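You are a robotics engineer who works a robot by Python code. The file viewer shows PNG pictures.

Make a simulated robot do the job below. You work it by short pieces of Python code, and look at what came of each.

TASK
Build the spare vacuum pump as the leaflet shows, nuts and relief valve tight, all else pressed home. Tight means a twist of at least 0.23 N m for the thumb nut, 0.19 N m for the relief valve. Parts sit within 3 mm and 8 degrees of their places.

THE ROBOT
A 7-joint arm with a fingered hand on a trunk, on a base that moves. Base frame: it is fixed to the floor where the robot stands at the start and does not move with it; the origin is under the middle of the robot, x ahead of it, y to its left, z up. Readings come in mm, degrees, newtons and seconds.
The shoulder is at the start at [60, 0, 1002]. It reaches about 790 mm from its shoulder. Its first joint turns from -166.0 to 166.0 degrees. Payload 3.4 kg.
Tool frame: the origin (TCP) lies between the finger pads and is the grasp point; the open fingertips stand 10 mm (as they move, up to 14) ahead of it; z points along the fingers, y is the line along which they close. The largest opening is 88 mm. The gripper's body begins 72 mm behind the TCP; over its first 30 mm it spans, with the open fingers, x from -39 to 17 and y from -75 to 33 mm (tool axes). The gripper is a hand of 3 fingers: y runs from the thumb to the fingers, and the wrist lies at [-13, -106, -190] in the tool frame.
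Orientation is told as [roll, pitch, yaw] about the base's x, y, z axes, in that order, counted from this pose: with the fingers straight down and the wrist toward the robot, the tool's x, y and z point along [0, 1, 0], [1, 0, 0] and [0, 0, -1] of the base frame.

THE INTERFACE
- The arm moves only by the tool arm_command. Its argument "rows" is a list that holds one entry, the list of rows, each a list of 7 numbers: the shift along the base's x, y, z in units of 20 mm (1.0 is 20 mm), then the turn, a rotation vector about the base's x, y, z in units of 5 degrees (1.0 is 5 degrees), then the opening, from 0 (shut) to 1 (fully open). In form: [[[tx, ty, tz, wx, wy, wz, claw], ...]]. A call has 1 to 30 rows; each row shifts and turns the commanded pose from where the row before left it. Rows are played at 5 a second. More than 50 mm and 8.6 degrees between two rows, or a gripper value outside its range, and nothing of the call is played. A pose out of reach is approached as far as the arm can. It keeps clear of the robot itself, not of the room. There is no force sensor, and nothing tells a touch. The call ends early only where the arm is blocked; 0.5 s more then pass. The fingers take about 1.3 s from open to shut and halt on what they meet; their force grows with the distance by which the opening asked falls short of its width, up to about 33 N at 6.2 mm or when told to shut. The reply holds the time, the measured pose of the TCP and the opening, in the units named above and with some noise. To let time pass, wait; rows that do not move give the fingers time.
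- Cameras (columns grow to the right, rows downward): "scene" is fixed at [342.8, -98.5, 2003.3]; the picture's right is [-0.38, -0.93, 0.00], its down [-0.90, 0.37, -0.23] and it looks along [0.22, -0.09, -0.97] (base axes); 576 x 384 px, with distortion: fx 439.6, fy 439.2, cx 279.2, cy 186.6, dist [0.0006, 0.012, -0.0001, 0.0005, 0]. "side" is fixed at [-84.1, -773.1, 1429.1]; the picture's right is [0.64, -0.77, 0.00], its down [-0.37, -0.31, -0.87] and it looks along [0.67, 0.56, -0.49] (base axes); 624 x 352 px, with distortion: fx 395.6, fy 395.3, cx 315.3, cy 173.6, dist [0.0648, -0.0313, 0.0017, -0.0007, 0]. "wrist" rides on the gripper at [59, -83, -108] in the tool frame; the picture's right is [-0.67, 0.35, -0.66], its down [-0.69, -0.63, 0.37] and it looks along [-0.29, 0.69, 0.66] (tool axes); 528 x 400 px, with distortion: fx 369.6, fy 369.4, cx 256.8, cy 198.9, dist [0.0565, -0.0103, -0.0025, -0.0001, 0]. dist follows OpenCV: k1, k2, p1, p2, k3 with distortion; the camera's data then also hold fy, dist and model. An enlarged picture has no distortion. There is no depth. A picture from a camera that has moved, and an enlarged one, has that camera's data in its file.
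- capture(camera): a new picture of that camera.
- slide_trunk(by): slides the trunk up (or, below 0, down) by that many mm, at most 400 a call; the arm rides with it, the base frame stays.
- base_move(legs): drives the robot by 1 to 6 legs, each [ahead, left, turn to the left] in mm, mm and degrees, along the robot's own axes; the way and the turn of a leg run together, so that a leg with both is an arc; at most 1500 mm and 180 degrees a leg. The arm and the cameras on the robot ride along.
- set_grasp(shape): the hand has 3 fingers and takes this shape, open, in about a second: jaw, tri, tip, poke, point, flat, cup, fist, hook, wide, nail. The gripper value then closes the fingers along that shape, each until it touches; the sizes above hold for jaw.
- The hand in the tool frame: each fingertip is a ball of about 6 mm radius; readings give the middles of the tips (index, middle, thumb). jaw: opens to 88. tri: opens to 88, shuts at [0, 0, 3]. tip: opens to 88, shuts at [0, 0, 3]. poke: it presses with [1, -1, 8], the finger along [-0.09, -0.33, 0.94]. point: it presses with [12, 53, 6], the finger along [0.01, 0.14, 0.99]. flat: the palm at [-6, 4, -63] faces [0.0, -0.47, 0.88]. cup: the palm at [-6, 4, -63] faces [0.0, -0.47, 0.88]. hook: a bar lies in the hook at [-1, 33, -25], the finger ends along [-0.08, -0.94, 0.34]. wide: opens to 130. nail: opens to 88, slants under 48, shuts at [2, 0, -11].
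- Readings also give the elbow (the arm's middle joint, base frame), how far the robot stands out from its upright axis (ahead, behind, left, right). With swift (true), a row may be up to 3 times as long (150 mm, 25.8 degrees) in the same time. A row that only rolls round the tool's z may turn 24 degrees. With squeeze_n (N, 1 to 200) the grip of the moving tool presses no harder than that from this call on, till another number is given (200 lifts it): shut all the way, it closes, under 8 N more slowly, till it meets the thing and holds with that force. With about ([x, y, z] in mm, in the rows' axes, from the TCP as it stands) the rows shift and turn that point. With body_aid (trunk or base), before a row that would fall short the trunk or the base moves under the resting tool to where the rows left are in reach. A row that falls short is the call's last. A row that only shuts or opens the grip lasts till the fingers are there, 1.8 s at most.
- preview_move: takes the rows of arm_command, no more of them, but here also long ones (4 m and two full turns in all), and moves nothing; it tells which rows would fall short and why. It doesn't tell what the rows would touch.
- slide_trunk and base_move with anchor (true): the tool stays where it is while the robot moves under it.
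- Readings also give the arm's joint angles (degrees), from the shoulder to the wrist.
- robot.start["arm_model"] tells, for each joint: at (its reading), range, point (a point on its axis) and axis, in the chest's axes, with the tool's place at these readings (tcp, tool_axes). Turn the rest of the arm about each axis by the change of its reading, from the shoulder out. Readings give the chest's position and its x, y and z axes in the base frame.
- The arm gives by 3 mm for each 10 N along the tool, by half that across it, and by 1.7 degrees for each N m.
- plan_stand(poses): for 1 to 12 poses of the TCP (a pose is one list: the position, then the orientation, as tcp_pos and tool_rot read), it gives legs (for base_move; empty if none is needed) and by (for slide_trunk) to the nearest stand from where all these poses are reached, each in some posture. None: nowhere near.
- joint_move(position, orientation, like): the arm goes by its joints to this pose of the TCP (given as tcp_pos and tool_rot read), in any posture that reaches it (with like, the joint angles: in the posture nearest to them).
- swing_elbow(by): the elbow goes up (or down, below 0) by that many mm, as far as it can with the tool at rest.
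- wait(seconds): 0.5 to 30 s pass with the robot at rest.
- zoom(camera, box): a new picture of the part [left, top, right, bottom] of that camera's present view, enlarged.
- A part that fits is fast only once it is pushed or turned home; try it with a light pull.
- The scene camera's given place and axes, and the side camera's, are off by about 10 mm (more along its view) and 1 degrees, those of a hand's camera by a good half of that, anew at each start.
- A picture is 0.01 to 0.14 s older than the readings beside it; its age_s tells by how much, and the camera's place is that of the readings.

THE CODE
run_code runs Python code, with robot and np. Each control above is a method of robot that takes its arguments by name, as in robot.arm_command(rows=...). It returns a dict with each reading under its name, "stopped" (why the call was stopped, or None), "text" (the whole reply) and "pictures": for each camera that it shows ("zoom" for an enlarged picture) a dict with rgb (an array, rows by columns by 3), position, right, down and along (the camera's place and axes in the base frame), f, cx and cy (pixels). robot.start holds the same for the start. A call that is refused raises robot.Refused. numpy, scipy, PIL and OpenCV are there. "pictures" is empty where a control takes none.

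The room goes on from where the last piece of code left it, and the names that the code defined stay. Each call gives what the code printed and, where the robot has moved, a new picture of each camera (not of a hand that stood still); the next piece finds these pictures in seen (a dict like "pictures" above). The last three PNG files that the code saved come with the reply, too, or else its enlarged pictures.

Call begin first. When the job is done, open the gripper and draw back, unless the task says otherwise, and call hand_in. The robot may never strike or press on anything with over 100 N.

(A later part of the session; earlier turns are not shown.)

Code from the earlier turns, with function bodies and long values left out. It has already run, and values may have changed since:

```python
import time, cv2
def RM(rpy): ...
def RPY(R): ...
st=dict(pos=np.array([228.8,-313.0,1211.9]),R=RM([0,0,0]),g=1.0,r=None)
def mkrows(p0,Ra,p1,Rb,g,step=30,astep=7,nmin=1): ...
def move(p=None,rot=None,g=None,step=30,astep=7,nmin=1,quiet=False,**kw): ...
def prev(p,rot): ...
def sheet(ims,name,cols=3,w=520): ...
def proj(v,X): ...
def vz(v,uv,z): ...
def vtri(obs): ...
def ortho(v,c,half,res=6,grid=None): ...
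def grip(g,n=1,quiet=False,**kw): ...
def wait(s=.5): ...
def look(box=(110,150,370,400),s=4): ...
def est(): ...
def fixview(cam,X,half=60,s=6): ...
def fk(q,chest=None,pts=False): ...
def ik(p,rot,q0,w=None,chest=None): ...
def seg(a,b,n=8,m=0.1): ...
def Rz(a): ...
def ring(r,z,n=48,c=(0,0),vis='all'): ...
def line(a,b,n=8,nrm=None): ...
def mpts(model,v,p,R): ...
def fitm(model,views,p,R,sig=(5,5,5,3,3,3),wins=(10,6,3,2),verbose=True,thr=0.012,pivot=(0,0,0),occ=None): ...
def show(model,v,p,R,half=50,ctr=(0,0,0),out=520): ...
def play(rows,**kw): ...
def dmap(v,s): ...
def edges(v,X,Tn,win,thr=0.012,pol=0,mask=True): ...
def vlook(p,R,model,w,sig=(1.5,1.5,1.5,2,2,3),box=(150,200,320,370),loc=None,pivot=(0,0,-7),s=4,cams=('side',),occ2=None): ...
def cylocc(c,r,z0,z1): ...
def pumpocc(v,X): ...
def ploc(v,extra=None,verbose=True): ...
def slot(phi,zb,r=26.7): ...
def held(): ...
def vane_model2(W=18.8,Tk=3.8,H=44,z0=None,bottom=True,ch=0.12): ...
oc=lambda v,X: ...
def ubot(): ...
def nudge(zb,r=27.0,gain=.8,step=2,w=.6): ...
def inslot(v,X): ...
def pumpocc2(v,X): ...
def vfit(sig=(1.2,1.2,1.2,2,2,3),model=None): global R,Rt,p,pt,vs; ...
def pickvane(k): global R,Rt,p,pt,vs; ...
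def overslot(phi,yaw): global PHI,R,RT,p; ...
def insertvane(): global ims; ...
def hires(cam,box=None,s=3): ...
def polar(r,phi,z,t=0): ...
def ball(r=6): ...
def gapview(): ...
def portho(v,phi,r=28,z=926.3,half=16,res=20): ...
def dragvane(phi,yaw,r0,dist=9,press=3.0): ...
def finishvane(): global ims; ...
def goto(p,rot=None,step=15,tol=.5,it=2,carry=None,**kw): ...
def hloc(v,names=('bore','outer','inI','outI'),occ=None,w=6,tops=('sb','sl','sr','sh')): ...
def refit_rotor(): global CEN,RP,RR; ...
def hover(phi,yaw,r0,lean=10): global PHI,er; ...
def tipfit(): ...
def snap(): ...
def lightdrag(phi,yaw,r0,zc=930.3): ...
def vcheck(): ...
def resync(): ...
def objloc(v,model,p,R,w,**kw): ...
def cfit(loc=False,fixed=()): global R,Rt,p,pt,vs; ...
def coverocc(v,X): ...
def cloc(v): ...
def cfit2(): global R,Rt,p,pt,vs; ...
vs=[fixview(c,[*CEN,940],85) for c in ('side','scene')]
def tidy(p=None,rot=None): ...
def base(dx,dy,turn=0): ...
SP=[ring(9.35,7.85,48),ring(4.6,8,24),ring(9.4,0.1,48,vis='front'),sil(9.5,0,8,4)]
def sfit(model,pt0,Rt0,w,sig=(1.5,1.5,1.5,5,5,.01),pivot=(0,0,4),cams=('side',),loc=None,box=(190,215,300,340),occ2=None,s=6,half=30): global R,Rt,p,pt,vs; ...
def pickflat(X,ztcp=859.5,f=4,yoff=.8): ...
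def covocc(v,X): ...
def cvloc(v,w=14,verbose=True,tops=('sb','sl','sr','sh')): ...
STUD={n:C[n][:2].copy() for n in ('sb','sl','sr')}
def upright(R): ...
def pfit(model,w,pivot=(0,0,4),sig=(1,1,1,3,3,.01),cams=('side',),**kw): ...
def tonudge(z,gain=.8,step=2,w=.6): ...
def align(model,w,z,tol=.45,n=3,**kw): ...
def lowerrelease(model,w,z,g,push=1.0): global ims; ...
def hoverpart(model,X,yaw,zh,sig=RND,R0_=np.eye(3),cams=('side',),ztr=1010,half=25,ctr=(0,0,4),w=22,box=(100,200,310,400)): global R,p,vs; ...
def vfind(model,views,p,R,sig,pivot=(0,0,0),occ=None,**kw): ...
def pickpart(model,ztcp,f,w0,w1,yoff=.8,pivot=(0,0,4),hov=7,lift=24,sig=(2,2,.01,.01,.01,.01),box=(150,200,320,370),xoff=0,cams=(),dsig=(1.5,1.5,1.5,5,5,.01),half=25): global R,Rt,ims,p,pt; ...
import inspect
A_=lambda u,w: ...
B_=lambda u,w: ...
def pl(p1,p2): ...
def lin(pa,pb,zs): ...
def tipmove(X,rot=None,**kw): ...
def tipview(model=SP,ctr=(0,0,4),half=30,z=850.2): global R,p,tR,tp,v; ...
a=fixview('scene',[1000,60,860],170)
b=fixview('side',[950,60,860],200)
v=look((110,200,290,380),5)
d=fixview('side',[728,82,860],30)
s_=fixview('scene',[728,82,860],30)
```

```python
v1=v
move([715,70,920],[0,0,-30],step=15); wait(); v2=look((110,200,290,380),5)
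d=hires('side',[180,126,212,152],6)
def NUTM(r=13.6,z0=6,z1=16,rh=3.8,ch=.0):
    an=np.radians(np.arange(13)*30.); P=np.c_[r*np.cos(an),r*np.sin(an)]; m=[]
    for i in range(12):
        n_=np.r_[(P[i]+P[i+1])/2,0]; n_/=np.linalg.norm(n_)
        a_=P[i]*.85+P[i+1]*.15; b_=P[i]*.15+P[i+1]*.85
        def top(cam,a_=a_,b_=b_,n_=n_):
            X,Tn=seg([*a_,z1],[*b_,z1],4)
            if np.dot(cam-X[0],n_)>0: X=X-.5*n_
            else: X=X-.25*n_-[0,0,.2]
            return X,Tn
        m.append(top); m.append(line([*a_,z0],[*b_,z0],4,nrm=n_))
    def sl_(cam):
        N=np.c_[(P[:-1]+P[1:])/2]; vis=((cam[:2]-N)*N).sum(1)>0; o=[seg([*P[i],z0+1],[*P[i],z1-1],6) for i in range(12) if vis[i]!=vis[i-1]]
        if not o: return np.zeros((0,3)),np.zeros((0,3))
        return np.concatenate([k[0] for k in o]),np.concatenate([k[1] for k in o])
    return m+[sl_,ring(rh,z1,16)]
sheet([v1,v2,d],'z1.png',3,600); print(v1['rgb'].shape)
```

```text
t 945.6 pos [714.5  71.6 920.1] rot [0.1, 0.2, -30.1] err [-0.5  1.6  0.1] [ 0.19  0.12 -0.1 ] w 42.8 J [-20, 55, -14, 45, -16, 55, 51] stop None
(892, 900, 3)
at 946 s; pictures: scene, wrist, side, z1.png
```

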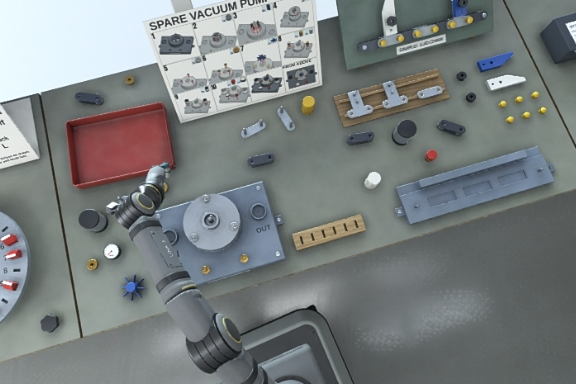

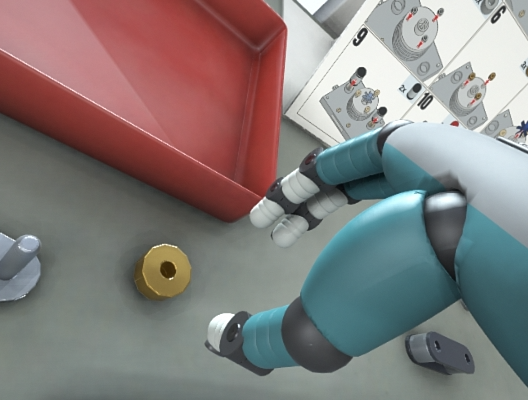

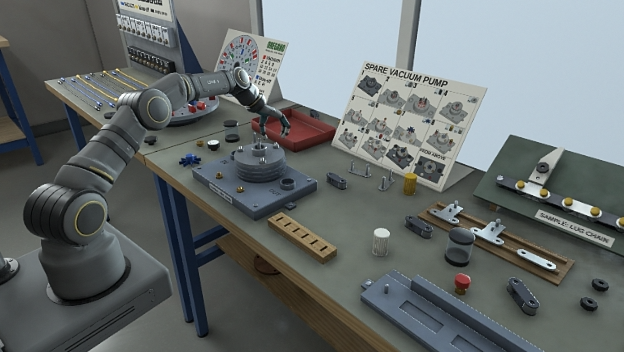

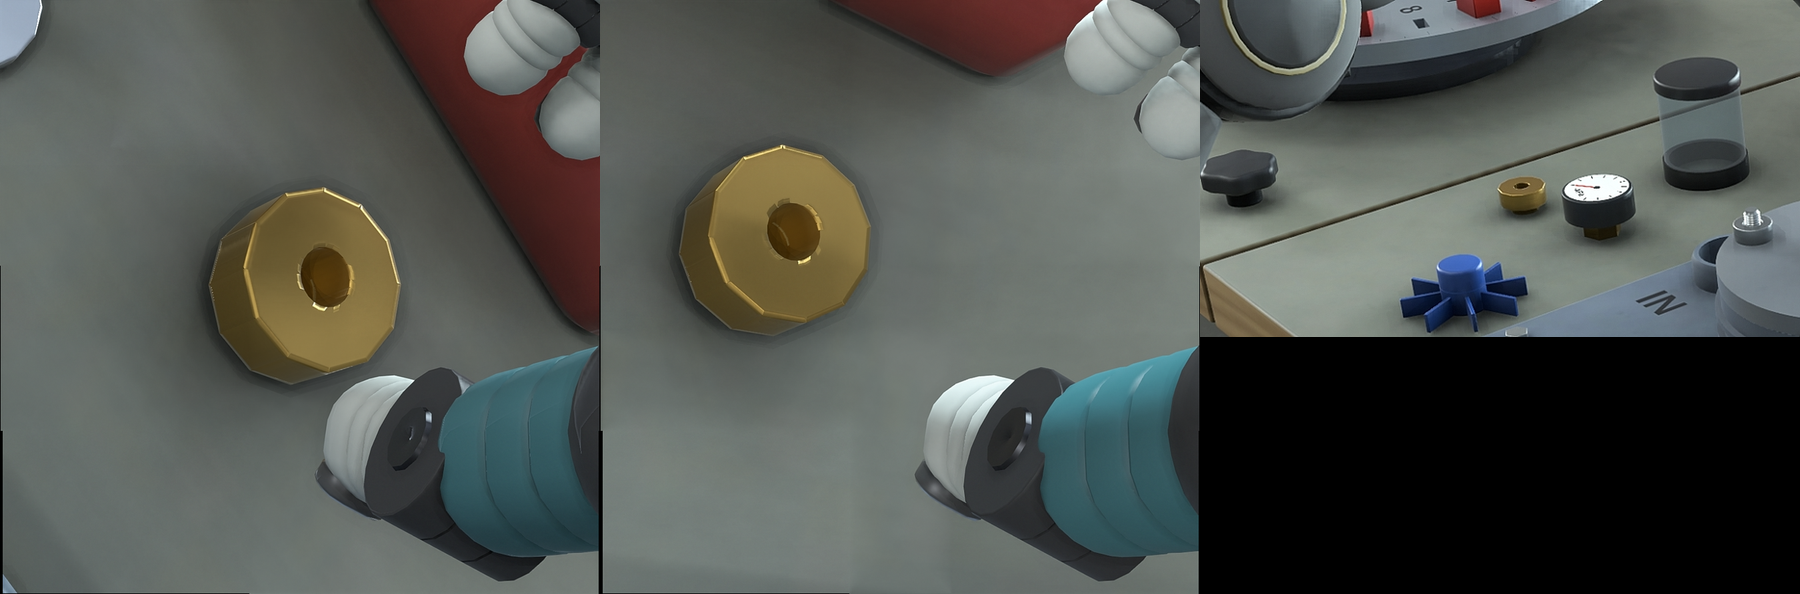

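```python
s=1.5
c1=(v1,(327*s,276*s)); c2=(v2,((794-600)*s,231*s)); Xc,e=vtri([c1,c2]); print(Xc,e)
for nm,vv,ptsl in (('v1',v1,[(324,187),(362,203),(390,241),(401,286),(394,329),(369,362),(332,373)]),('v2',v2,[(183,145),(226,153),(259,184),(271,226),(266,269),(243,305),(206,321)])):
    for q in ptsl:
        X=vz(vv,(q[0]*s,q[1]*s),Xc[2]); print(nm,X, round(np.linalg.norm(X[:2]-Xc[:2]),2), round(np.degrees(np.arctan2(*(X[:2]-Xc[:2])[::-1]))%30,1))
res_=[]
for z0,z1 in ((5,15),(6,16),(5,16),(4,14),(6,15)):
  for r in (13.2,13.6,14):
    M=NUTM(r,z0,z1)
    best=None
    for y0 in (0,10,20):
        pp,RR=fitm(M,[v1,v2],[*Xc[:2],850.2],Rz(y0),(2,2,.01,.01,.01,10),wins=(8,5,3,2),verbose=False); sc=0
        for v in (v1,v2):
            X,Tn=mpts(M,v,pp,RR); Xw=pp+X@RR.T; e,nr,ok=edges(v,Xw,Tn@RR.T,2.5,mask=False); sc+=(ok&(np.abs(((proj(v,Xw)-e)*nr).sum(1))<1)).sum()
        if best is None or sc>best[0]: best=(sc,pp,RR)
    res_.append((best[0],z0,z1,r,best[1],best[2])); print(z0,z1,r,best[0],best[1])
bb=max(res_,key=lambda k:k[0]); M=NUTM(bb[3],bb[1],bb[2]); sheet([show(M,k,bb[4],bb[5],22,(0,0,10),700) for k in (v1,v2)],'z1.png',2,700)
```

```text
[727.32  81.3  864.58] [0.25, 0.25]
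v1 [737.32  90.38 864.58] 13.5 12.2
v1 [740.87  84.22 864.58] 13.85 12.2
v1 [740.33  76.87 864.58] 13.74 11.2
v1 [736.49  70.99 864.58] 13.8 11.6
v1 [730.49  67.77 864.58] 13.9 13.1
v1 [723.51  67.87 864.58] 13.96 14.2
v1 [717.75  71.39 864.58] 13.78 16.0
v2 [740.25  84.51 864.58] 13.32 13.9
v2 [740.57  77.06 864.58] 13.91 12.2
v2 [736.7   70.86 864.58] 14.03 11.9
v2 [730.26  68.32 864.58] 13.31 12.7
v2 [723.3   68.85 864.58] 13.08 12.1
v2 [717.24  72.53 864.58] 13.36 11.0
v2 [714.1   78.52 864.58] 13.51 11.9
5 15 13.2 70 [726.84  81.92 850.2 ]
5 15 13.6 74 [726.9  81.5 850.2]
5 15 14 73 [726.75  81.36 850.2 ]
6 16 13.2 64 [726.67  81.74 850.2 ]
6 16 13.6 71 [726.49  81.82 850.2 ]
6 16 14 69 [726.79  81.81 850.2 ]
5 16 13.2 77 [726.67  81.73 850.2 ]
5 16 13.6 62 [726.69  81.76 850.2 ]
5 16 14 65 [726.89  81.78 850.2 ]
4 14 13.2 53 [726.89  81.91 850.2 ]
4 14 13.6 87 [727.42  81.15 850.2 ]
4 14 14 94 [727.03  81.05 850.2 ]
6 15 13.2 63 [726.89  81.83 850.2 ]
6 15 13.6 74 [726.72  81.84 850.2 ]
6 15 14 74 [726.69  81.51 850.2 ]
at 946 s; pictures: z1.png
```

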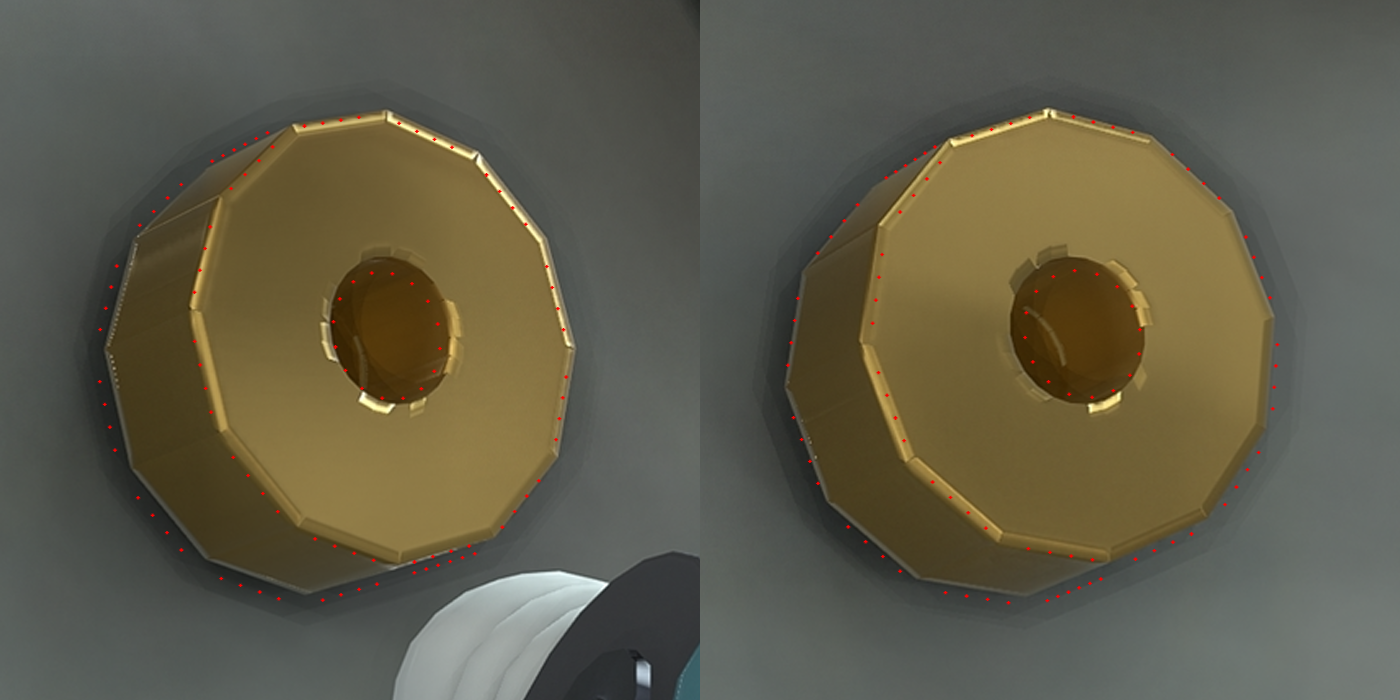

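```python
def score(M,v,pp,RR,occ=None,th=1):
    X,Tn=mpts(M,v,pp,RR); Xw=pp+X@RR.T; e,nr,ok=edges(v,Xw,Tn@RR.T,2.5,mask=False)
    if occ is not None: ok&=~occ(v,Xw)
    return (ok&(np.abs(((proj(v,Xw)-e)*nr).sum(1))<th)).sum()
res_=[]
for z0 in (4,4.5,5,5.5,6):
  for r in (13.4,13.6,13.8,14):
    M=NUTM(r,z0,14.2,4.3); sc=0; o=[]
    for v in (v1,v2):
        pp,RR=fitm(M,[v],[727.3,81.3,850.2],Rz(12),(2,2,.01,.01,.01,10),wins=(8,5,3,2),verbose=False); sc+=score(M,v,pp,RR); o.append((pp,RR))
    res_.append((sc,z0,r,o)); print(z0,r,sc,end=' | ')
bb=max(res_,key=lambda k:k[0]); NUT=NUTM(bb[2],bb[1],14.2,4.3); print(bb[:3],[k[0] for k in bb[3]])
sheet([show(NUT,k,*o,22,(0,0,10),600) for k,o in zip((v1,v2),bb[3])],'z1.png',2,600)
```

```text
4 13.4 129 | 4 13.6 123 | 4 13.8 105 | 4 14 84 | 4.5 13.4 109 | 4.5 13.6 112 | 4.5 13.8 87 | 4.5 14 86 | 5 13.4 83 | 5 13.6 99 | 5 13.8 85 | 5 14 113 | 5.5 13.4 101 | 5.5 13.6 95 | 5.5 13.8 88 | 5.5 14 102 | 6 13.4 91 | 6 13.6 74 | 6 13.8 77 | 6 14 87 | (np.int64(129), 4, 13.4) [array([727.29,  81.03, 850.2 ]), array([727.16,  81.66, 850.2 ])]
at 946 s; pictures: z1.png
```

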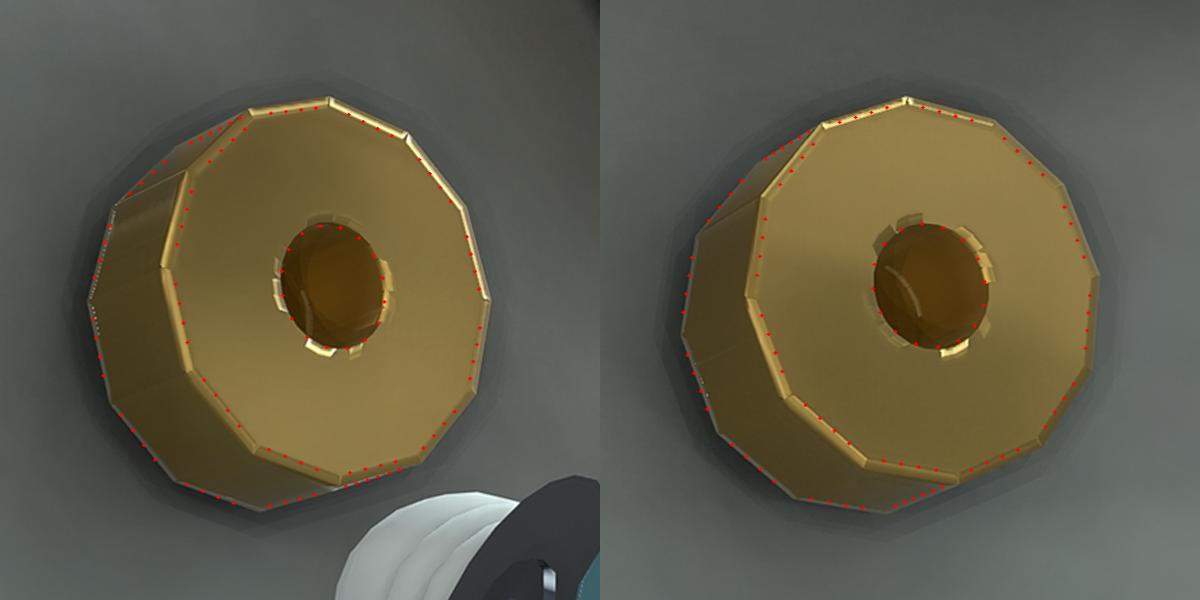

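```python
move([640,-60,1060],[0,0,-10],step=25); wait()
s_=fixview('scene',[735,90,860],110); 
im=[ortho(s_,[735,90,z],100,3.5,grid=20) for z in (855,890)]
sheet(im,'z1.png',2,700)
```

```text
t 949.3 pos [ 640.8  -60.2 1059.9] rot [0.1, 0.1, -10.2] err [ 0.8 -0.2 -0.1] [ 0.12  0.08 -0.2 ] w 42.8 J [2, 23, -4, 69, -2, 51, 7] stop None
at 950 s; pictures: scene, wrist, side, z1.png
```

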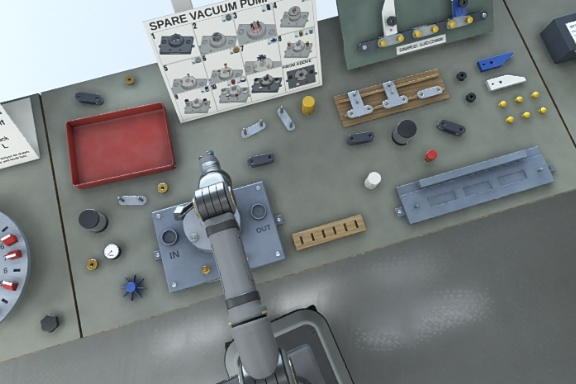

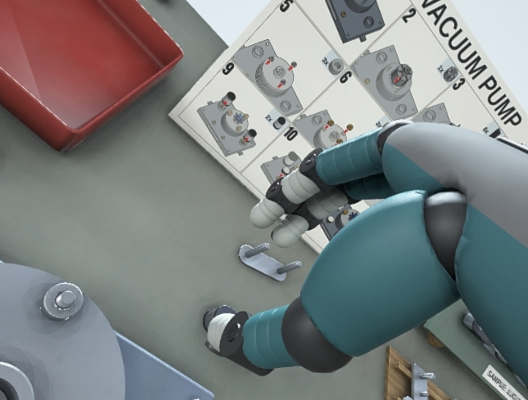

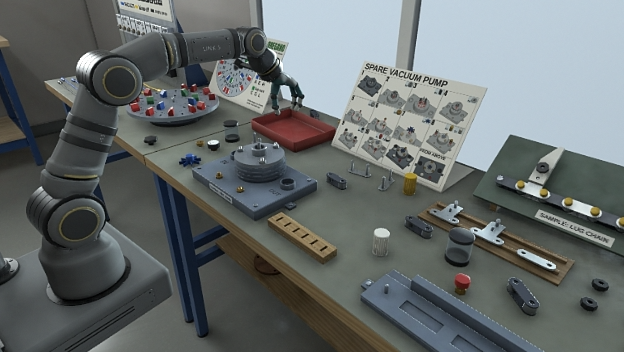

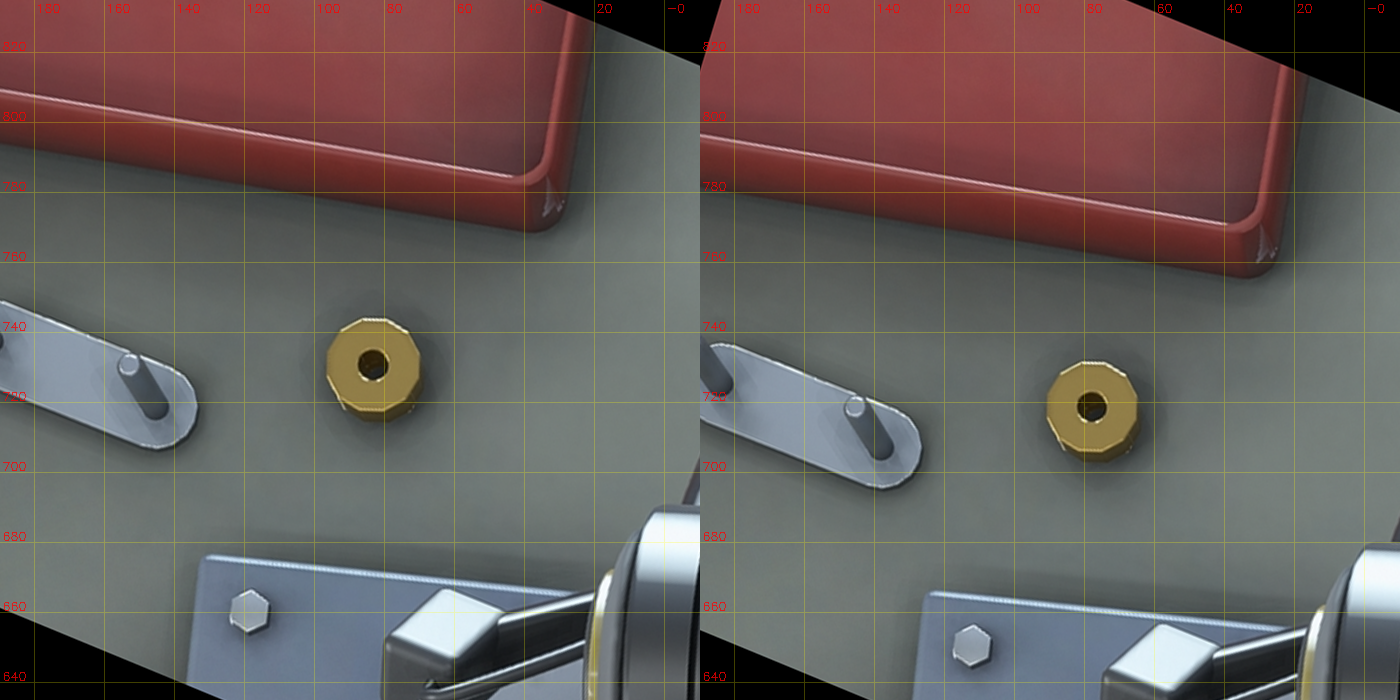

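```python
def yel(v):
    k=dict(v); im=cv2.GaussianBlur(v['rgb'].astype(np.float32),(0,0),.7); c=(im[...,0]-im[...,2])/(im.sum(2)+30)
    c=np.clip((c+.02)/.17,0,1)*200+20; k['rgb']=np.repeat(c[...,None],3,2).astype(np.uint8)
    for kk in list(k):
        if kk not in ('rgb',) and isinstance(k[kk],np.ndarray) and k[kk].ndim>=2 and k[kk].shape[:2]==v['rgb'].shape[:2]: del k[kk]
    return k
print([ (k,type(x).__name__) for k,x in v1.items()])
base(60,0)
move([727,81,1020],[0,0,57],step=30); grip(.45); move([727,81,915],step=15); wait()
v=look((110,200,290,380),5); sheet([v,yel(v)],'z1.png',2,600)
```

```text
[('position', 'ndarray'), ('right', 'ndarray'), ('down', 'ndarray'), ('along', 'ndarray'), ('f', 'float'), ('cx', 'float'), ('cy', 'float'), ('age_s', 'float'), ('rgb', 'ndarray'), ('cam', 'str'), ('tcp', 'ndarray'), ('R', 'ndarray'), ('J', 'list'), ('g', 'ndarray')]
chest [93.2, -25.3, 1000.7] [93.2, -26.3, 0.5] tcp [ 701.9   -59.81 1059.23]
 t 954.2 pos [ 727.6   81.4 1019.4] rot [-0.2, 0.2, 57.0] err [ 0.6  0.4 -0.6] [-0.28 -0.06  0.  ] w 42.8 J [6, 52, 20, 32, 13, 74, -54] stop None
grip 0.45 w 40.1 [[7.1, 25.5, 3.0], [-6.6, 27.1, 3.0], [-0.2, -24.9, 1.9]]
 t 956.6 pos [726.9  80.8 914.5] rot [-0.2, 0.2, 56.9] err [-0.1 -0.2 -0.5] [-0.28 -0.06 -0.1 ] w 40.4 J [10, 50, 22, 56, 16, 55, -62] stop None
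at 957 s; pictures: scene, wrist, side, z1.png
```

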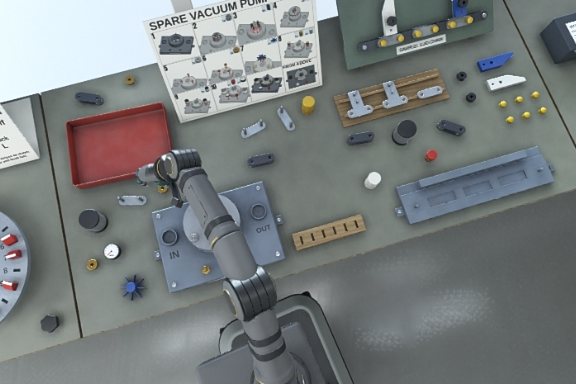

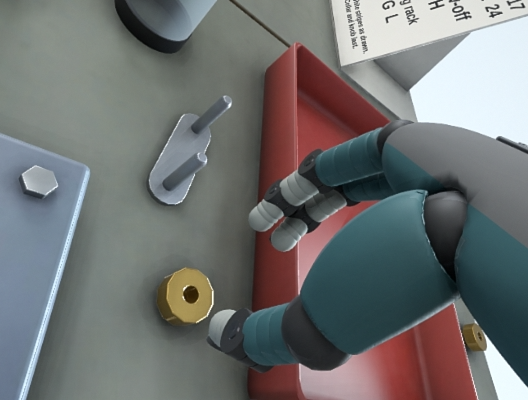

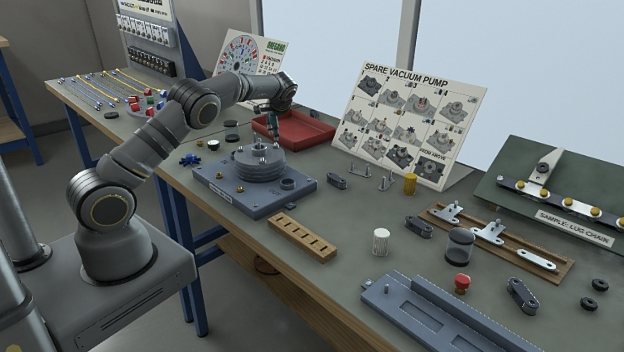

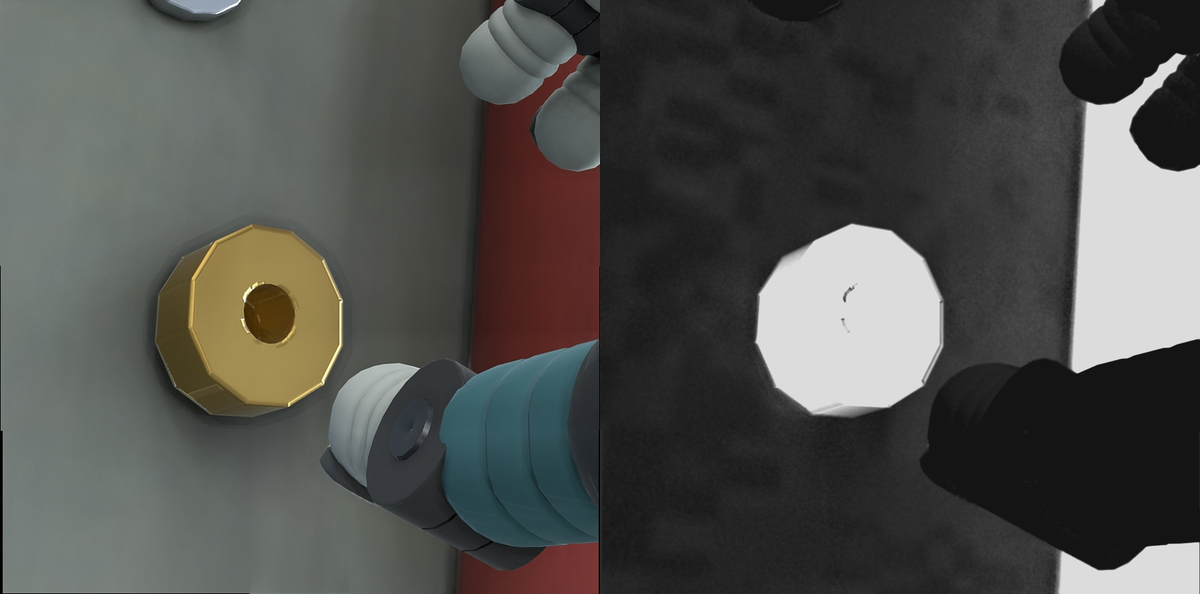

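```python
def chroma(v,kind='y'):
    k=dict(v); im=cv2.GaussianBlur(v['rgb'].astype(np.float32),(0,0),.7); S=im.sum(2)+30
    if kind=='y': c=(np.minimum(im[...,0],im[...,1])-im[...,2])/S; c=(c-.01)/.11
    elif kind=='r': c=(im[...,0]-np.maximum(im[...,1],im[...,2]))/S; c=(c-.0)/.2
    elif kind=='b': c=(im[...,2]-np.maximum(im[...,0],im[...,1]))/S; c=(c-.06)/.15
    k['rgb']=np.repeat((np.clip(c,0,1)*200+20)[...,None],3,2).astype(np.uint8); k.pop('g',None); k['mode']='sil'; return k
class Dual(list): pass
if '_mpts0' not in globals(): _mpts0=mpts
def mpts(model,v,p,R): return _mpts0(model.sil if (v.get('mode')=='sil' and hasattr(model,'sil')) else model,v,p,R)
def polysil(r,z0,z1,n=12,bev=.25,k=4):
    an=np.radians(np.arange(n+1)*360./n); P=np.c_[r*np.cos(an),r*np.sin(an)]; N=(P[:-1]+P[1:])/2; U=N/np.linalg.norm(N,axis=1)[:,None]
    def f(cam):
        vis=((cam[:2]-N)*N).sum(1)>0; o=[]
        for i in range(n):
            a_=P[i]*.85+P[i+1]*.15-bev*U[i]*.5; b_=P[i]*.15+P[i+1]*.85-bev*U[i]*.5; z=z0+bev if vis[i] else z1-bev
            o.append(seg([*a_,z],[*b_,z],k))
            if vis[i]!=vis[i-1]: o.append(seg([*P[i],z0+1],[*P[i],z1-1],6))
        return np.concatenate([q[0] for q in o]),np.concatenate([q[1] for q in o])
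    return f
res_=[]
vv=[chroma(k) for k in (v1,v2,v)]
for z0 in (4,4.5,5,5.5):
  for r in (13.5,13.7,13.9,14.1):
    M=Dual([ring(4.3,14.2,24)]); M.sil=[polysil(r,z0,14.2)]; sc=0; o=[]
    for k,k0 in zip(vv,(v1,v2,v)):
        pp,RR=fitm(M,[k,k0],[727.3,81.3,850.2],Rz(12),(2,2,.01,.01,.01,10),wins=(8,5,3,2),verbose=False); sc+=score(M,k,pp,RR,th=.7); o.append((pp,RR))
    res_.append((sc,z0,r,o,M)); print(z0,r,sc,end=' | ')
bb=max(res_,key=lambda k:k[0]); NUT=bb[4]; print(bb[:3],[(k[0],RPY(k[1]@RM([0,0,0]))) for k in bb[3]])
def showd(M,v,p,R,half=22,ctr=(0,0,10),out=600): return show(list(M)+M.sil,v,p,R,half,ctr,out)
sheet([showd(NUT,k,*o) for k,o in zip((v1,v2,v),bb[3])],'z1.png',3,600); p,R=bb[3][2]
```

```text
4 13.5 53 | 4 13.7 64 | 4 13.9 113 | 4 14.1 43 | 4.5 13.5 42 | 4.5 13.7 59 | 4.5 13.9 90 | 4.5 14.1 66 | 5 13.5 26 | 5 13.7 34 | 5 13.9 65 | 5 14.1 73 | 5.5 13.5 25 | 5.5 13.7 49 | 5.5 13.9 83 | 5.5 14.1 68 | (np.int64(113), 4, 13.9) [(array([727.67,  81.01, 850.2 ]), array([ 0.  ,  0.  , 13.46])), (array([727.21,  81.47, 850.2 ]), array([-0.  , -0.  , 13.07])), (array([727.16,  81.91, 850.2 ]), array([-0.  , -0.  , 13.44]))]
at 957 s; pictures: z1.png
```

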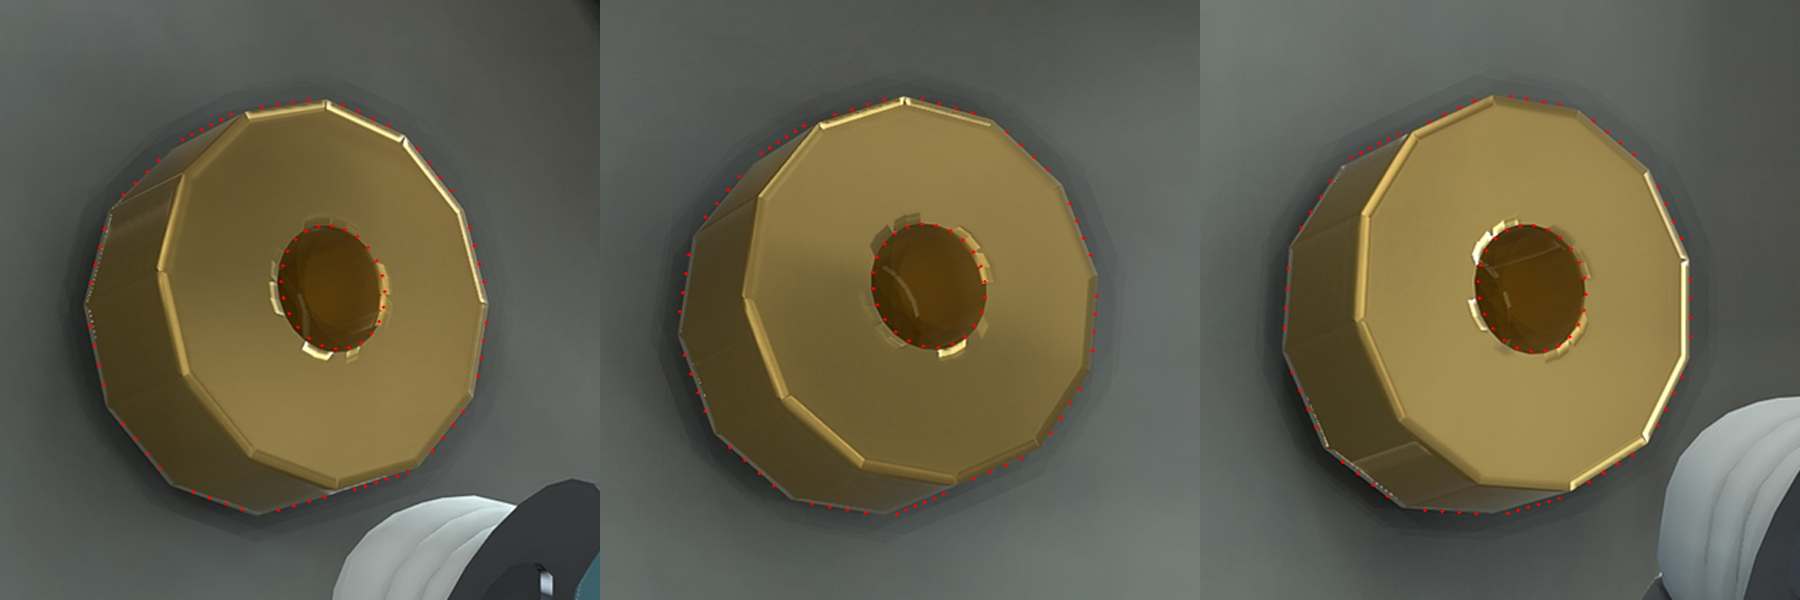

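```python
if '_vfind0' not in globals(): _vfind0=vfind; _show0=show
def vfind(model,views,p,R,sig,pivot=(0,0,0),occ=None,**kw):
    if hasattr(model,'sil'): views=[chroma(k,getattr(model,'kind','y')) for k in views]+(list(views) if len(model) else [])
    return _vfind0(model,views,p,R,sig,pivot,occ,**kw)
def show(model,v,p,R,half=50,ctr=(0,0,0),out=520):
    return _show0(list(model)+list(getattr(model,'sil',[])),v,p,R,half,ctr,out)
print(prev([727,81.5,862],[0,0,57]))
pickpart(NUT,862.3,8,25,18,yoff=.5,pivot=(0,0,9),hov=14,lift=20,sig=(2,2,.01,.01,.01,3),dsig=(1.5,1.5,1.5,4,4,6))
```

```text
every row is in reach
fingertips at the last pose, as now bent (base frame): [[735.0, 108.0, 860.0], [747.0, 100.0, 860.0], [712.0, 59.0, 861.0]]
goto [726.89  81.49 876.3 ] at [726.56  81.93 876.14] [-0.22  0.19 56.85] cmd [726.4   81.15 874.82] w 40.4 J [11, 52, 22, 59, 16, 50, -65]
  centre [ 1.64 -0.1 ] z 850.2
  centre [ 0.14 -0.39] z 850.2
 t 963.7 pos [727.8  80.7 860.1] rot [-0.2, 0.2, 56.9] err [ 0.08 -0.37 -0.97] [-0.28 -0.06 -0.1 ] w 40.4 J [11, 54, 23, 60, 16, 49, -66] stop None
grip 0 w 21.2 [[8.2, 14.6, 2.5], [-6.7, 13.8, 3.5], [0.0, -19.4, 2.0]]
fit [727.97  82.21 869.01] rpy [-1.2  -1.54 16.54] inl [(31, 40), (14, 16)]
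   in tool [ 0.11  0.83 12.86] axis [ 0.03 -0.01 -1.  ] tool [727.61  81.51 881.88] w 18.3 [[8.0, 14.6, 3.8], [-7.1, 12.6, 2.7], [-0.5, -18.1, 1.5]] dz 0.8
at 968 s; pictures: scene, wrist, side, z1.png
```

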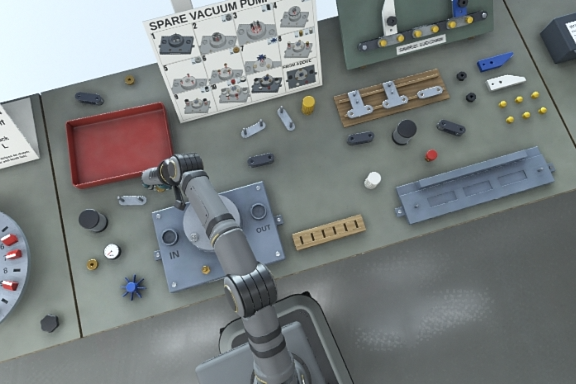

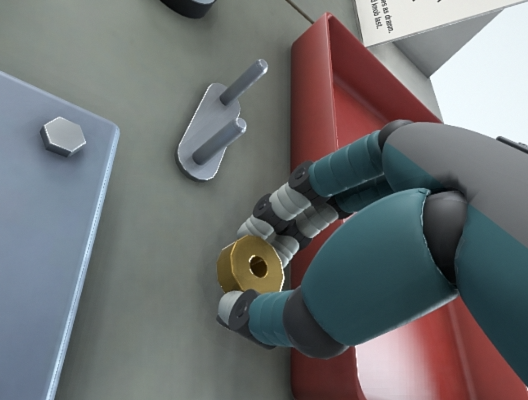

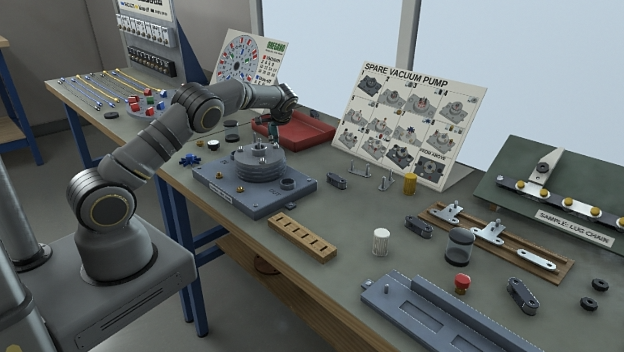

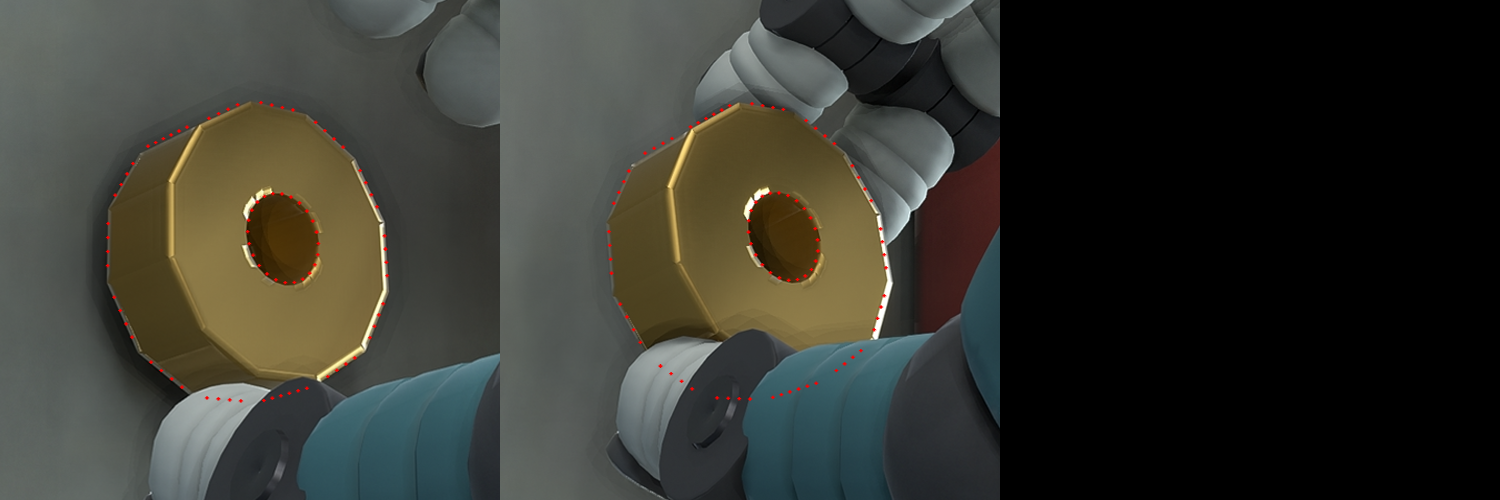

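```python
pt=np.array([1.1,-2,10.2])
move([727,81,960],step=12); move([690,40,1020],step=20); move([*STUD['sb'],1020],[0,0,60],step=20); wait()
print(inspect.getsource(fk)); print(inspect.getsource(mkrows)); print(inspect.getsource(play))
q0=np.array(st['r']['joint angles'])
for n in ('sb','sl','sr'):
  for ch in ([93,-26,1001],[93,-26,1100],[30,-26,1001]):
    q=q0.copy(); print(n,ch)
    for y in (60,90,120,140,90,30,0,-30,-60,-90,-120,-140):
        q,e=ik(np.r_[STUD[n],958],[0,0,y],q,chest=np.array(ch,float)); 
        if y in (120,140,0,-90,-120,-140): print('   ',y,q.round().astype(int),round(e,1))
```

```text
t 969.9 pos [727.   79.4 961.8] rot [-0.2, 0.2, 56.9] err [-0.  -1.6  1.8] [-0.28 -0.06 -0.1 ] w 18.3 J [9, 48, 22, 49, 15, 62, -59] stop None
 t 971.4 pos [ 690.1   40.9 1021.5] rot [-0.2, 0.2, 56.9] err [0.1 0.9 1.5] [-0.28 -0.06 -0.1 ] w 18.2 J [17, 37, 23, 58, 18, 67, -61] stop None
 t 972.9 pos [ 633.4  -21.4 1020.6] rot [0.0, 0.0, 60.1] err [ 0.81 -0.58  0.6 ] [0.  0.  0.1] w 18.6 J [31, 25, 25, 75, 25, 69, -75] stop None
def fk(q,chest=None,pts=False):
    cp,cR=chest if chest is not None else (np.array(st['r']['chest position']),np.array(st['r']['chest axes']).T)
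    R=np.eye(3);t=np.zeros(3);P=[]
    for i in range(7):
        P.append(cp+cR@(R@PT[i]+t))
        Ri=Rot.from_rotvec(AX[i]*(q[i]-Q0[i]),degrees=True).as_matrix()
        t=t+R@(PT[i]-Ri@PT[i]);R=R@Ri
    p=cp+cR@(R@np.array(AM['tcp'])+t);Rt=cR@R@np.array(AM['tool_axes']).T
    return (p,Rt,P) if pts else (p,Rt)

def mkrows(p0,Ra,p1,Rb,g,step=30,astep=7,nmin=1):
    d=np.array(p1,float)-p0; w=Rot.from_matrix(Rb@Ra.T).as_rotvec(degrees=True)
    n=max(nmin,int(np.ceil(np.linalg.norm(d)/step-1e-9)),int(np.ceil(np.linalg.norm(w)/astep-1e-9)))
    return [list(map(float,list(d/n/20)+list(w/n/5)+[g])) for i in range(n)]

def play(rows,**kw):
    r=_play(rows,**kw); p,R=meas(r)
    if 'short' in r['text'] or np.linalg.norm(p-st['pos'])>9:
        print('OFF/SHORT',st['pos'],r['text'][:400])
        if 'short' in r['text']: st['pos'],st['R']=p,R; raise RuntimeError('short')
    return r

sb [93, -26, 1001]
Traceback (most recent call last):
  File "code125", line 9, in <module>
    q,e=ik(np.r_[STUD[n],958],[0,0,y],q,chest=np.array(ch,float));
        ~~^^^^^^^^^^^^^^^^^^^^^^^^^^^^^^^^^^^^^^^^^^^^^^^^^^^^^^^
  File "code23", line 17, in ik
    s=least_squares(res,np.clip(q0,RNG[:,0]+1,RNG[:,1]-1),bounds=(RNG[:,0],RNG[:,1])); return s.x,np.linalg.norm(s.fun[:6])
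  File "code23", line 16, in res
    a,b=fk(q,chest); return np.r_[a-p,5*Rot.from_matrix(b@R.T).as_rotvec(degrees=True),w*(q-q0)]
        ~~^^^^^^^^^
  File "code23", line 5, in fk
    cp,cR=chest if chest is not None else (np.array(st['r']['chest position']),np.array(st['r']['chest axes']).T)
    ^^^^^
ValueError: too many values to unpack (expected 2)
at 973 s; pictures: scene, wrist, side
```

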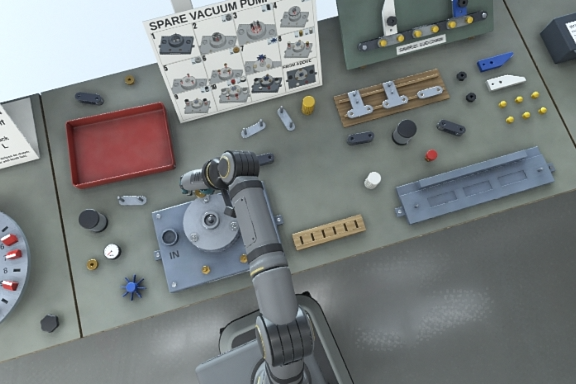

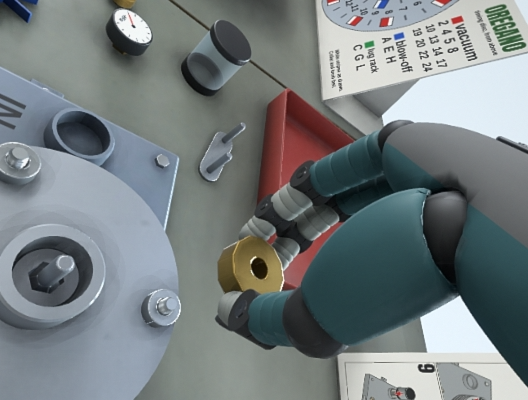

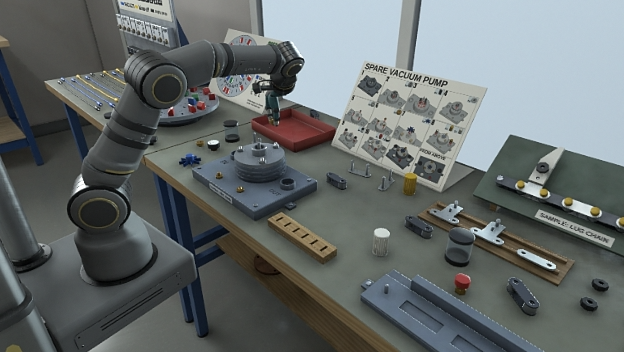

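```python
for n in ('sb','sl','sr'):
  for ch in ([93,-26,1001],[93,-26,1100],[30,-26,1001]):
    q=q0.copy(); print(n,ch)
    for y in (60,90,120,90,30,0,-30,-60,-90,-120):
        q,e=ik(np.r_[STUD[n],958],[0,0,y],q,chest=(np.array(ch,float),np.eye(3))); 
        if y in (120,0,-60,-120): print('   ',y,q.round().astype(int).tolist(),round(e,1),end='')
    print()
```

```text
sb [93, -26, 1001]
    120 [16, 59, 25, 32, 11, 110, -117] 0.0    0 [24, 11, 25, 106, -9, 27, 6] 0.0    -60 [8, 22, 25, 91, -50, 67, 95] 0.0    -120 [0, 51, 25, 47, -45, 112, 134] 0.0
sb [93, -26, 1100]
    120 [19, 61, 25, 47, 9, 95, -123] 0.0    0 [24, 22, 25, 113, -36, 12, 30] 0.0    -60 [8, 32, 25, 98, -61, 58, 110] 0.0    -120 [2, 56, 25, 58, -45, 100, 143] 0.0
sb [30, -26, 1001]
    120 [12, 69, 34, 14, 2, 113, -114] 44.5    0 [2, 70, 34, 2, -33, 82, -1] 89.5    -60 [-10, 73, 35, 2, -69, 98, 65] 51.2    -120 [-14, 69, -30, 15, -5, 115, 117] 29.4
sl [93, -26, 1001]
    120 [21, 31, 25, 79, 20, 90, -120] 0.0    0 [17, -7, 25, 124, -7, 26, 15] 0.0    -60 [-1, 9, 25, 108, -45, 68, 105] 0.0    -120 [-3, 33, 25, 77, -33, 105, 149] 0.0
sl [93, -26, 1100]
    120 [21, 39, 25, 86, 17, 76, -125] 0.0    0 [15, 7, 25, 132, 121, -10, -115] 0.0    -60 [-1, 20, 25, 115, 124, -59, -59] 0.0    -120 [-2, 41, 25, 84, 145, -93, -24] 0.0
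sl [30, -26, 1001]
    120 [14, 48, 25, 51, 15, 99, -114] 0.0    0 [15, 7, 25, 110, -18, 28, 22] 0.0    -60 [0, 22, 25, 92, -49, 72, 102] 0.0    -120 [-6, 50, 25, 49, -41, 114, 142] 0.0
sr [93, -26, 1001]
    120 [33, 32, 25, 78, 15, 97, -129] 0.0    0 [37, -10, 25, 127, 23, 27, -28] 0.0    -60 [16, 0, 25, 117, -43, 56, 92] 0.0    -120 [12, 24, 25, 89, -36, 97, 139] 0.0
sr [93, -26, 1100]
    120 [33, 40, 25, 85, 12, 83, -134] 0.0    0 [35, 5, 25, 134, 39, 6, -47] 0.0    -60 [15, 13, 25, 124, 120, -47, -67] 0.0    -120 [12, 33, 25, 96, 140, -85, -32] 0.0
sr [30, -26, 1001]
    120 [25, 50, 25, 49, 11, 106, -123] 0.0    0 [32, 5, 25, 112, 6, 26, -12] 0.0    -60 [15, 14, 25, 102, -48, 60, 92] 0.0    -120 [8, 40, 25, 66, -42, 104, 135] 0.0
at 973 s; pictures: none, as the robot has not moved
```

```python
TGT=STUD['sb']
move([*TGT,1000],[0,0,-50],step=20); move([*TGT,978],step=8); wait()
tp,tR=est(); pt=np.array([1.1,-2,10.2])
def nfit(sig=(1,1,1,3,3,4),cams=('side',),w=17,verbose=True):
    pfit(NUT,w,pivot=(0,0,9),sig=sig,cams=cams)
def nshow(name='z1.png',half=30): sheet([show(NUT,k,p,R,half,(0,0,6),600) for k in vs],name,2,600)
nfit(sig=(1.5,1.5,1.5,4,4,6)); nshow()
```

```text
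t 977.1 pos [ 631.4  -21.2 1001.4] rot [-0.1, 0.1, -49.8] err [-1.19 -0.38  1.4 ] [0.01 0.14 0.2 ] w 18.6 J [-5, 15, 7, 91, -39, 60, 77] stop None
 t 978.1 pos [632.6 -19.1 977.4] rot [-0.1, 0.1, -49.8] err [ 0.01  1.72 -0.6 ] [0.01 0.14 0.2 ] w 18.6 J [-5, 16, 6, 94, -41, 58, 80] stop None
locate [-0.35 -0.82  0.31 -0.06  0.02  0.  ] inl 19 / 21
fit [631.72 -17.81 967.67] rpy [  0.28   0.91 -88.88] inl [(19, 19), (25, 34), (17, 20), (17, 20)]
   in tool [ 1.44 -2.21  9.92] axis [-0.02  0.01 -1.  ] tool [632.06 -20.43 977.59] w 18.6 [[6.3, 14.5, 4.0], [-7.5, 12.3, 3.0], [0.1, -19.3, 2.9]] dz -0.4
   off target [-0.87  3.02] z 967.7 axis [-0.   -0.02  1.  ]
at 979 s; pictures: scene, wrist, side, z1.png
```

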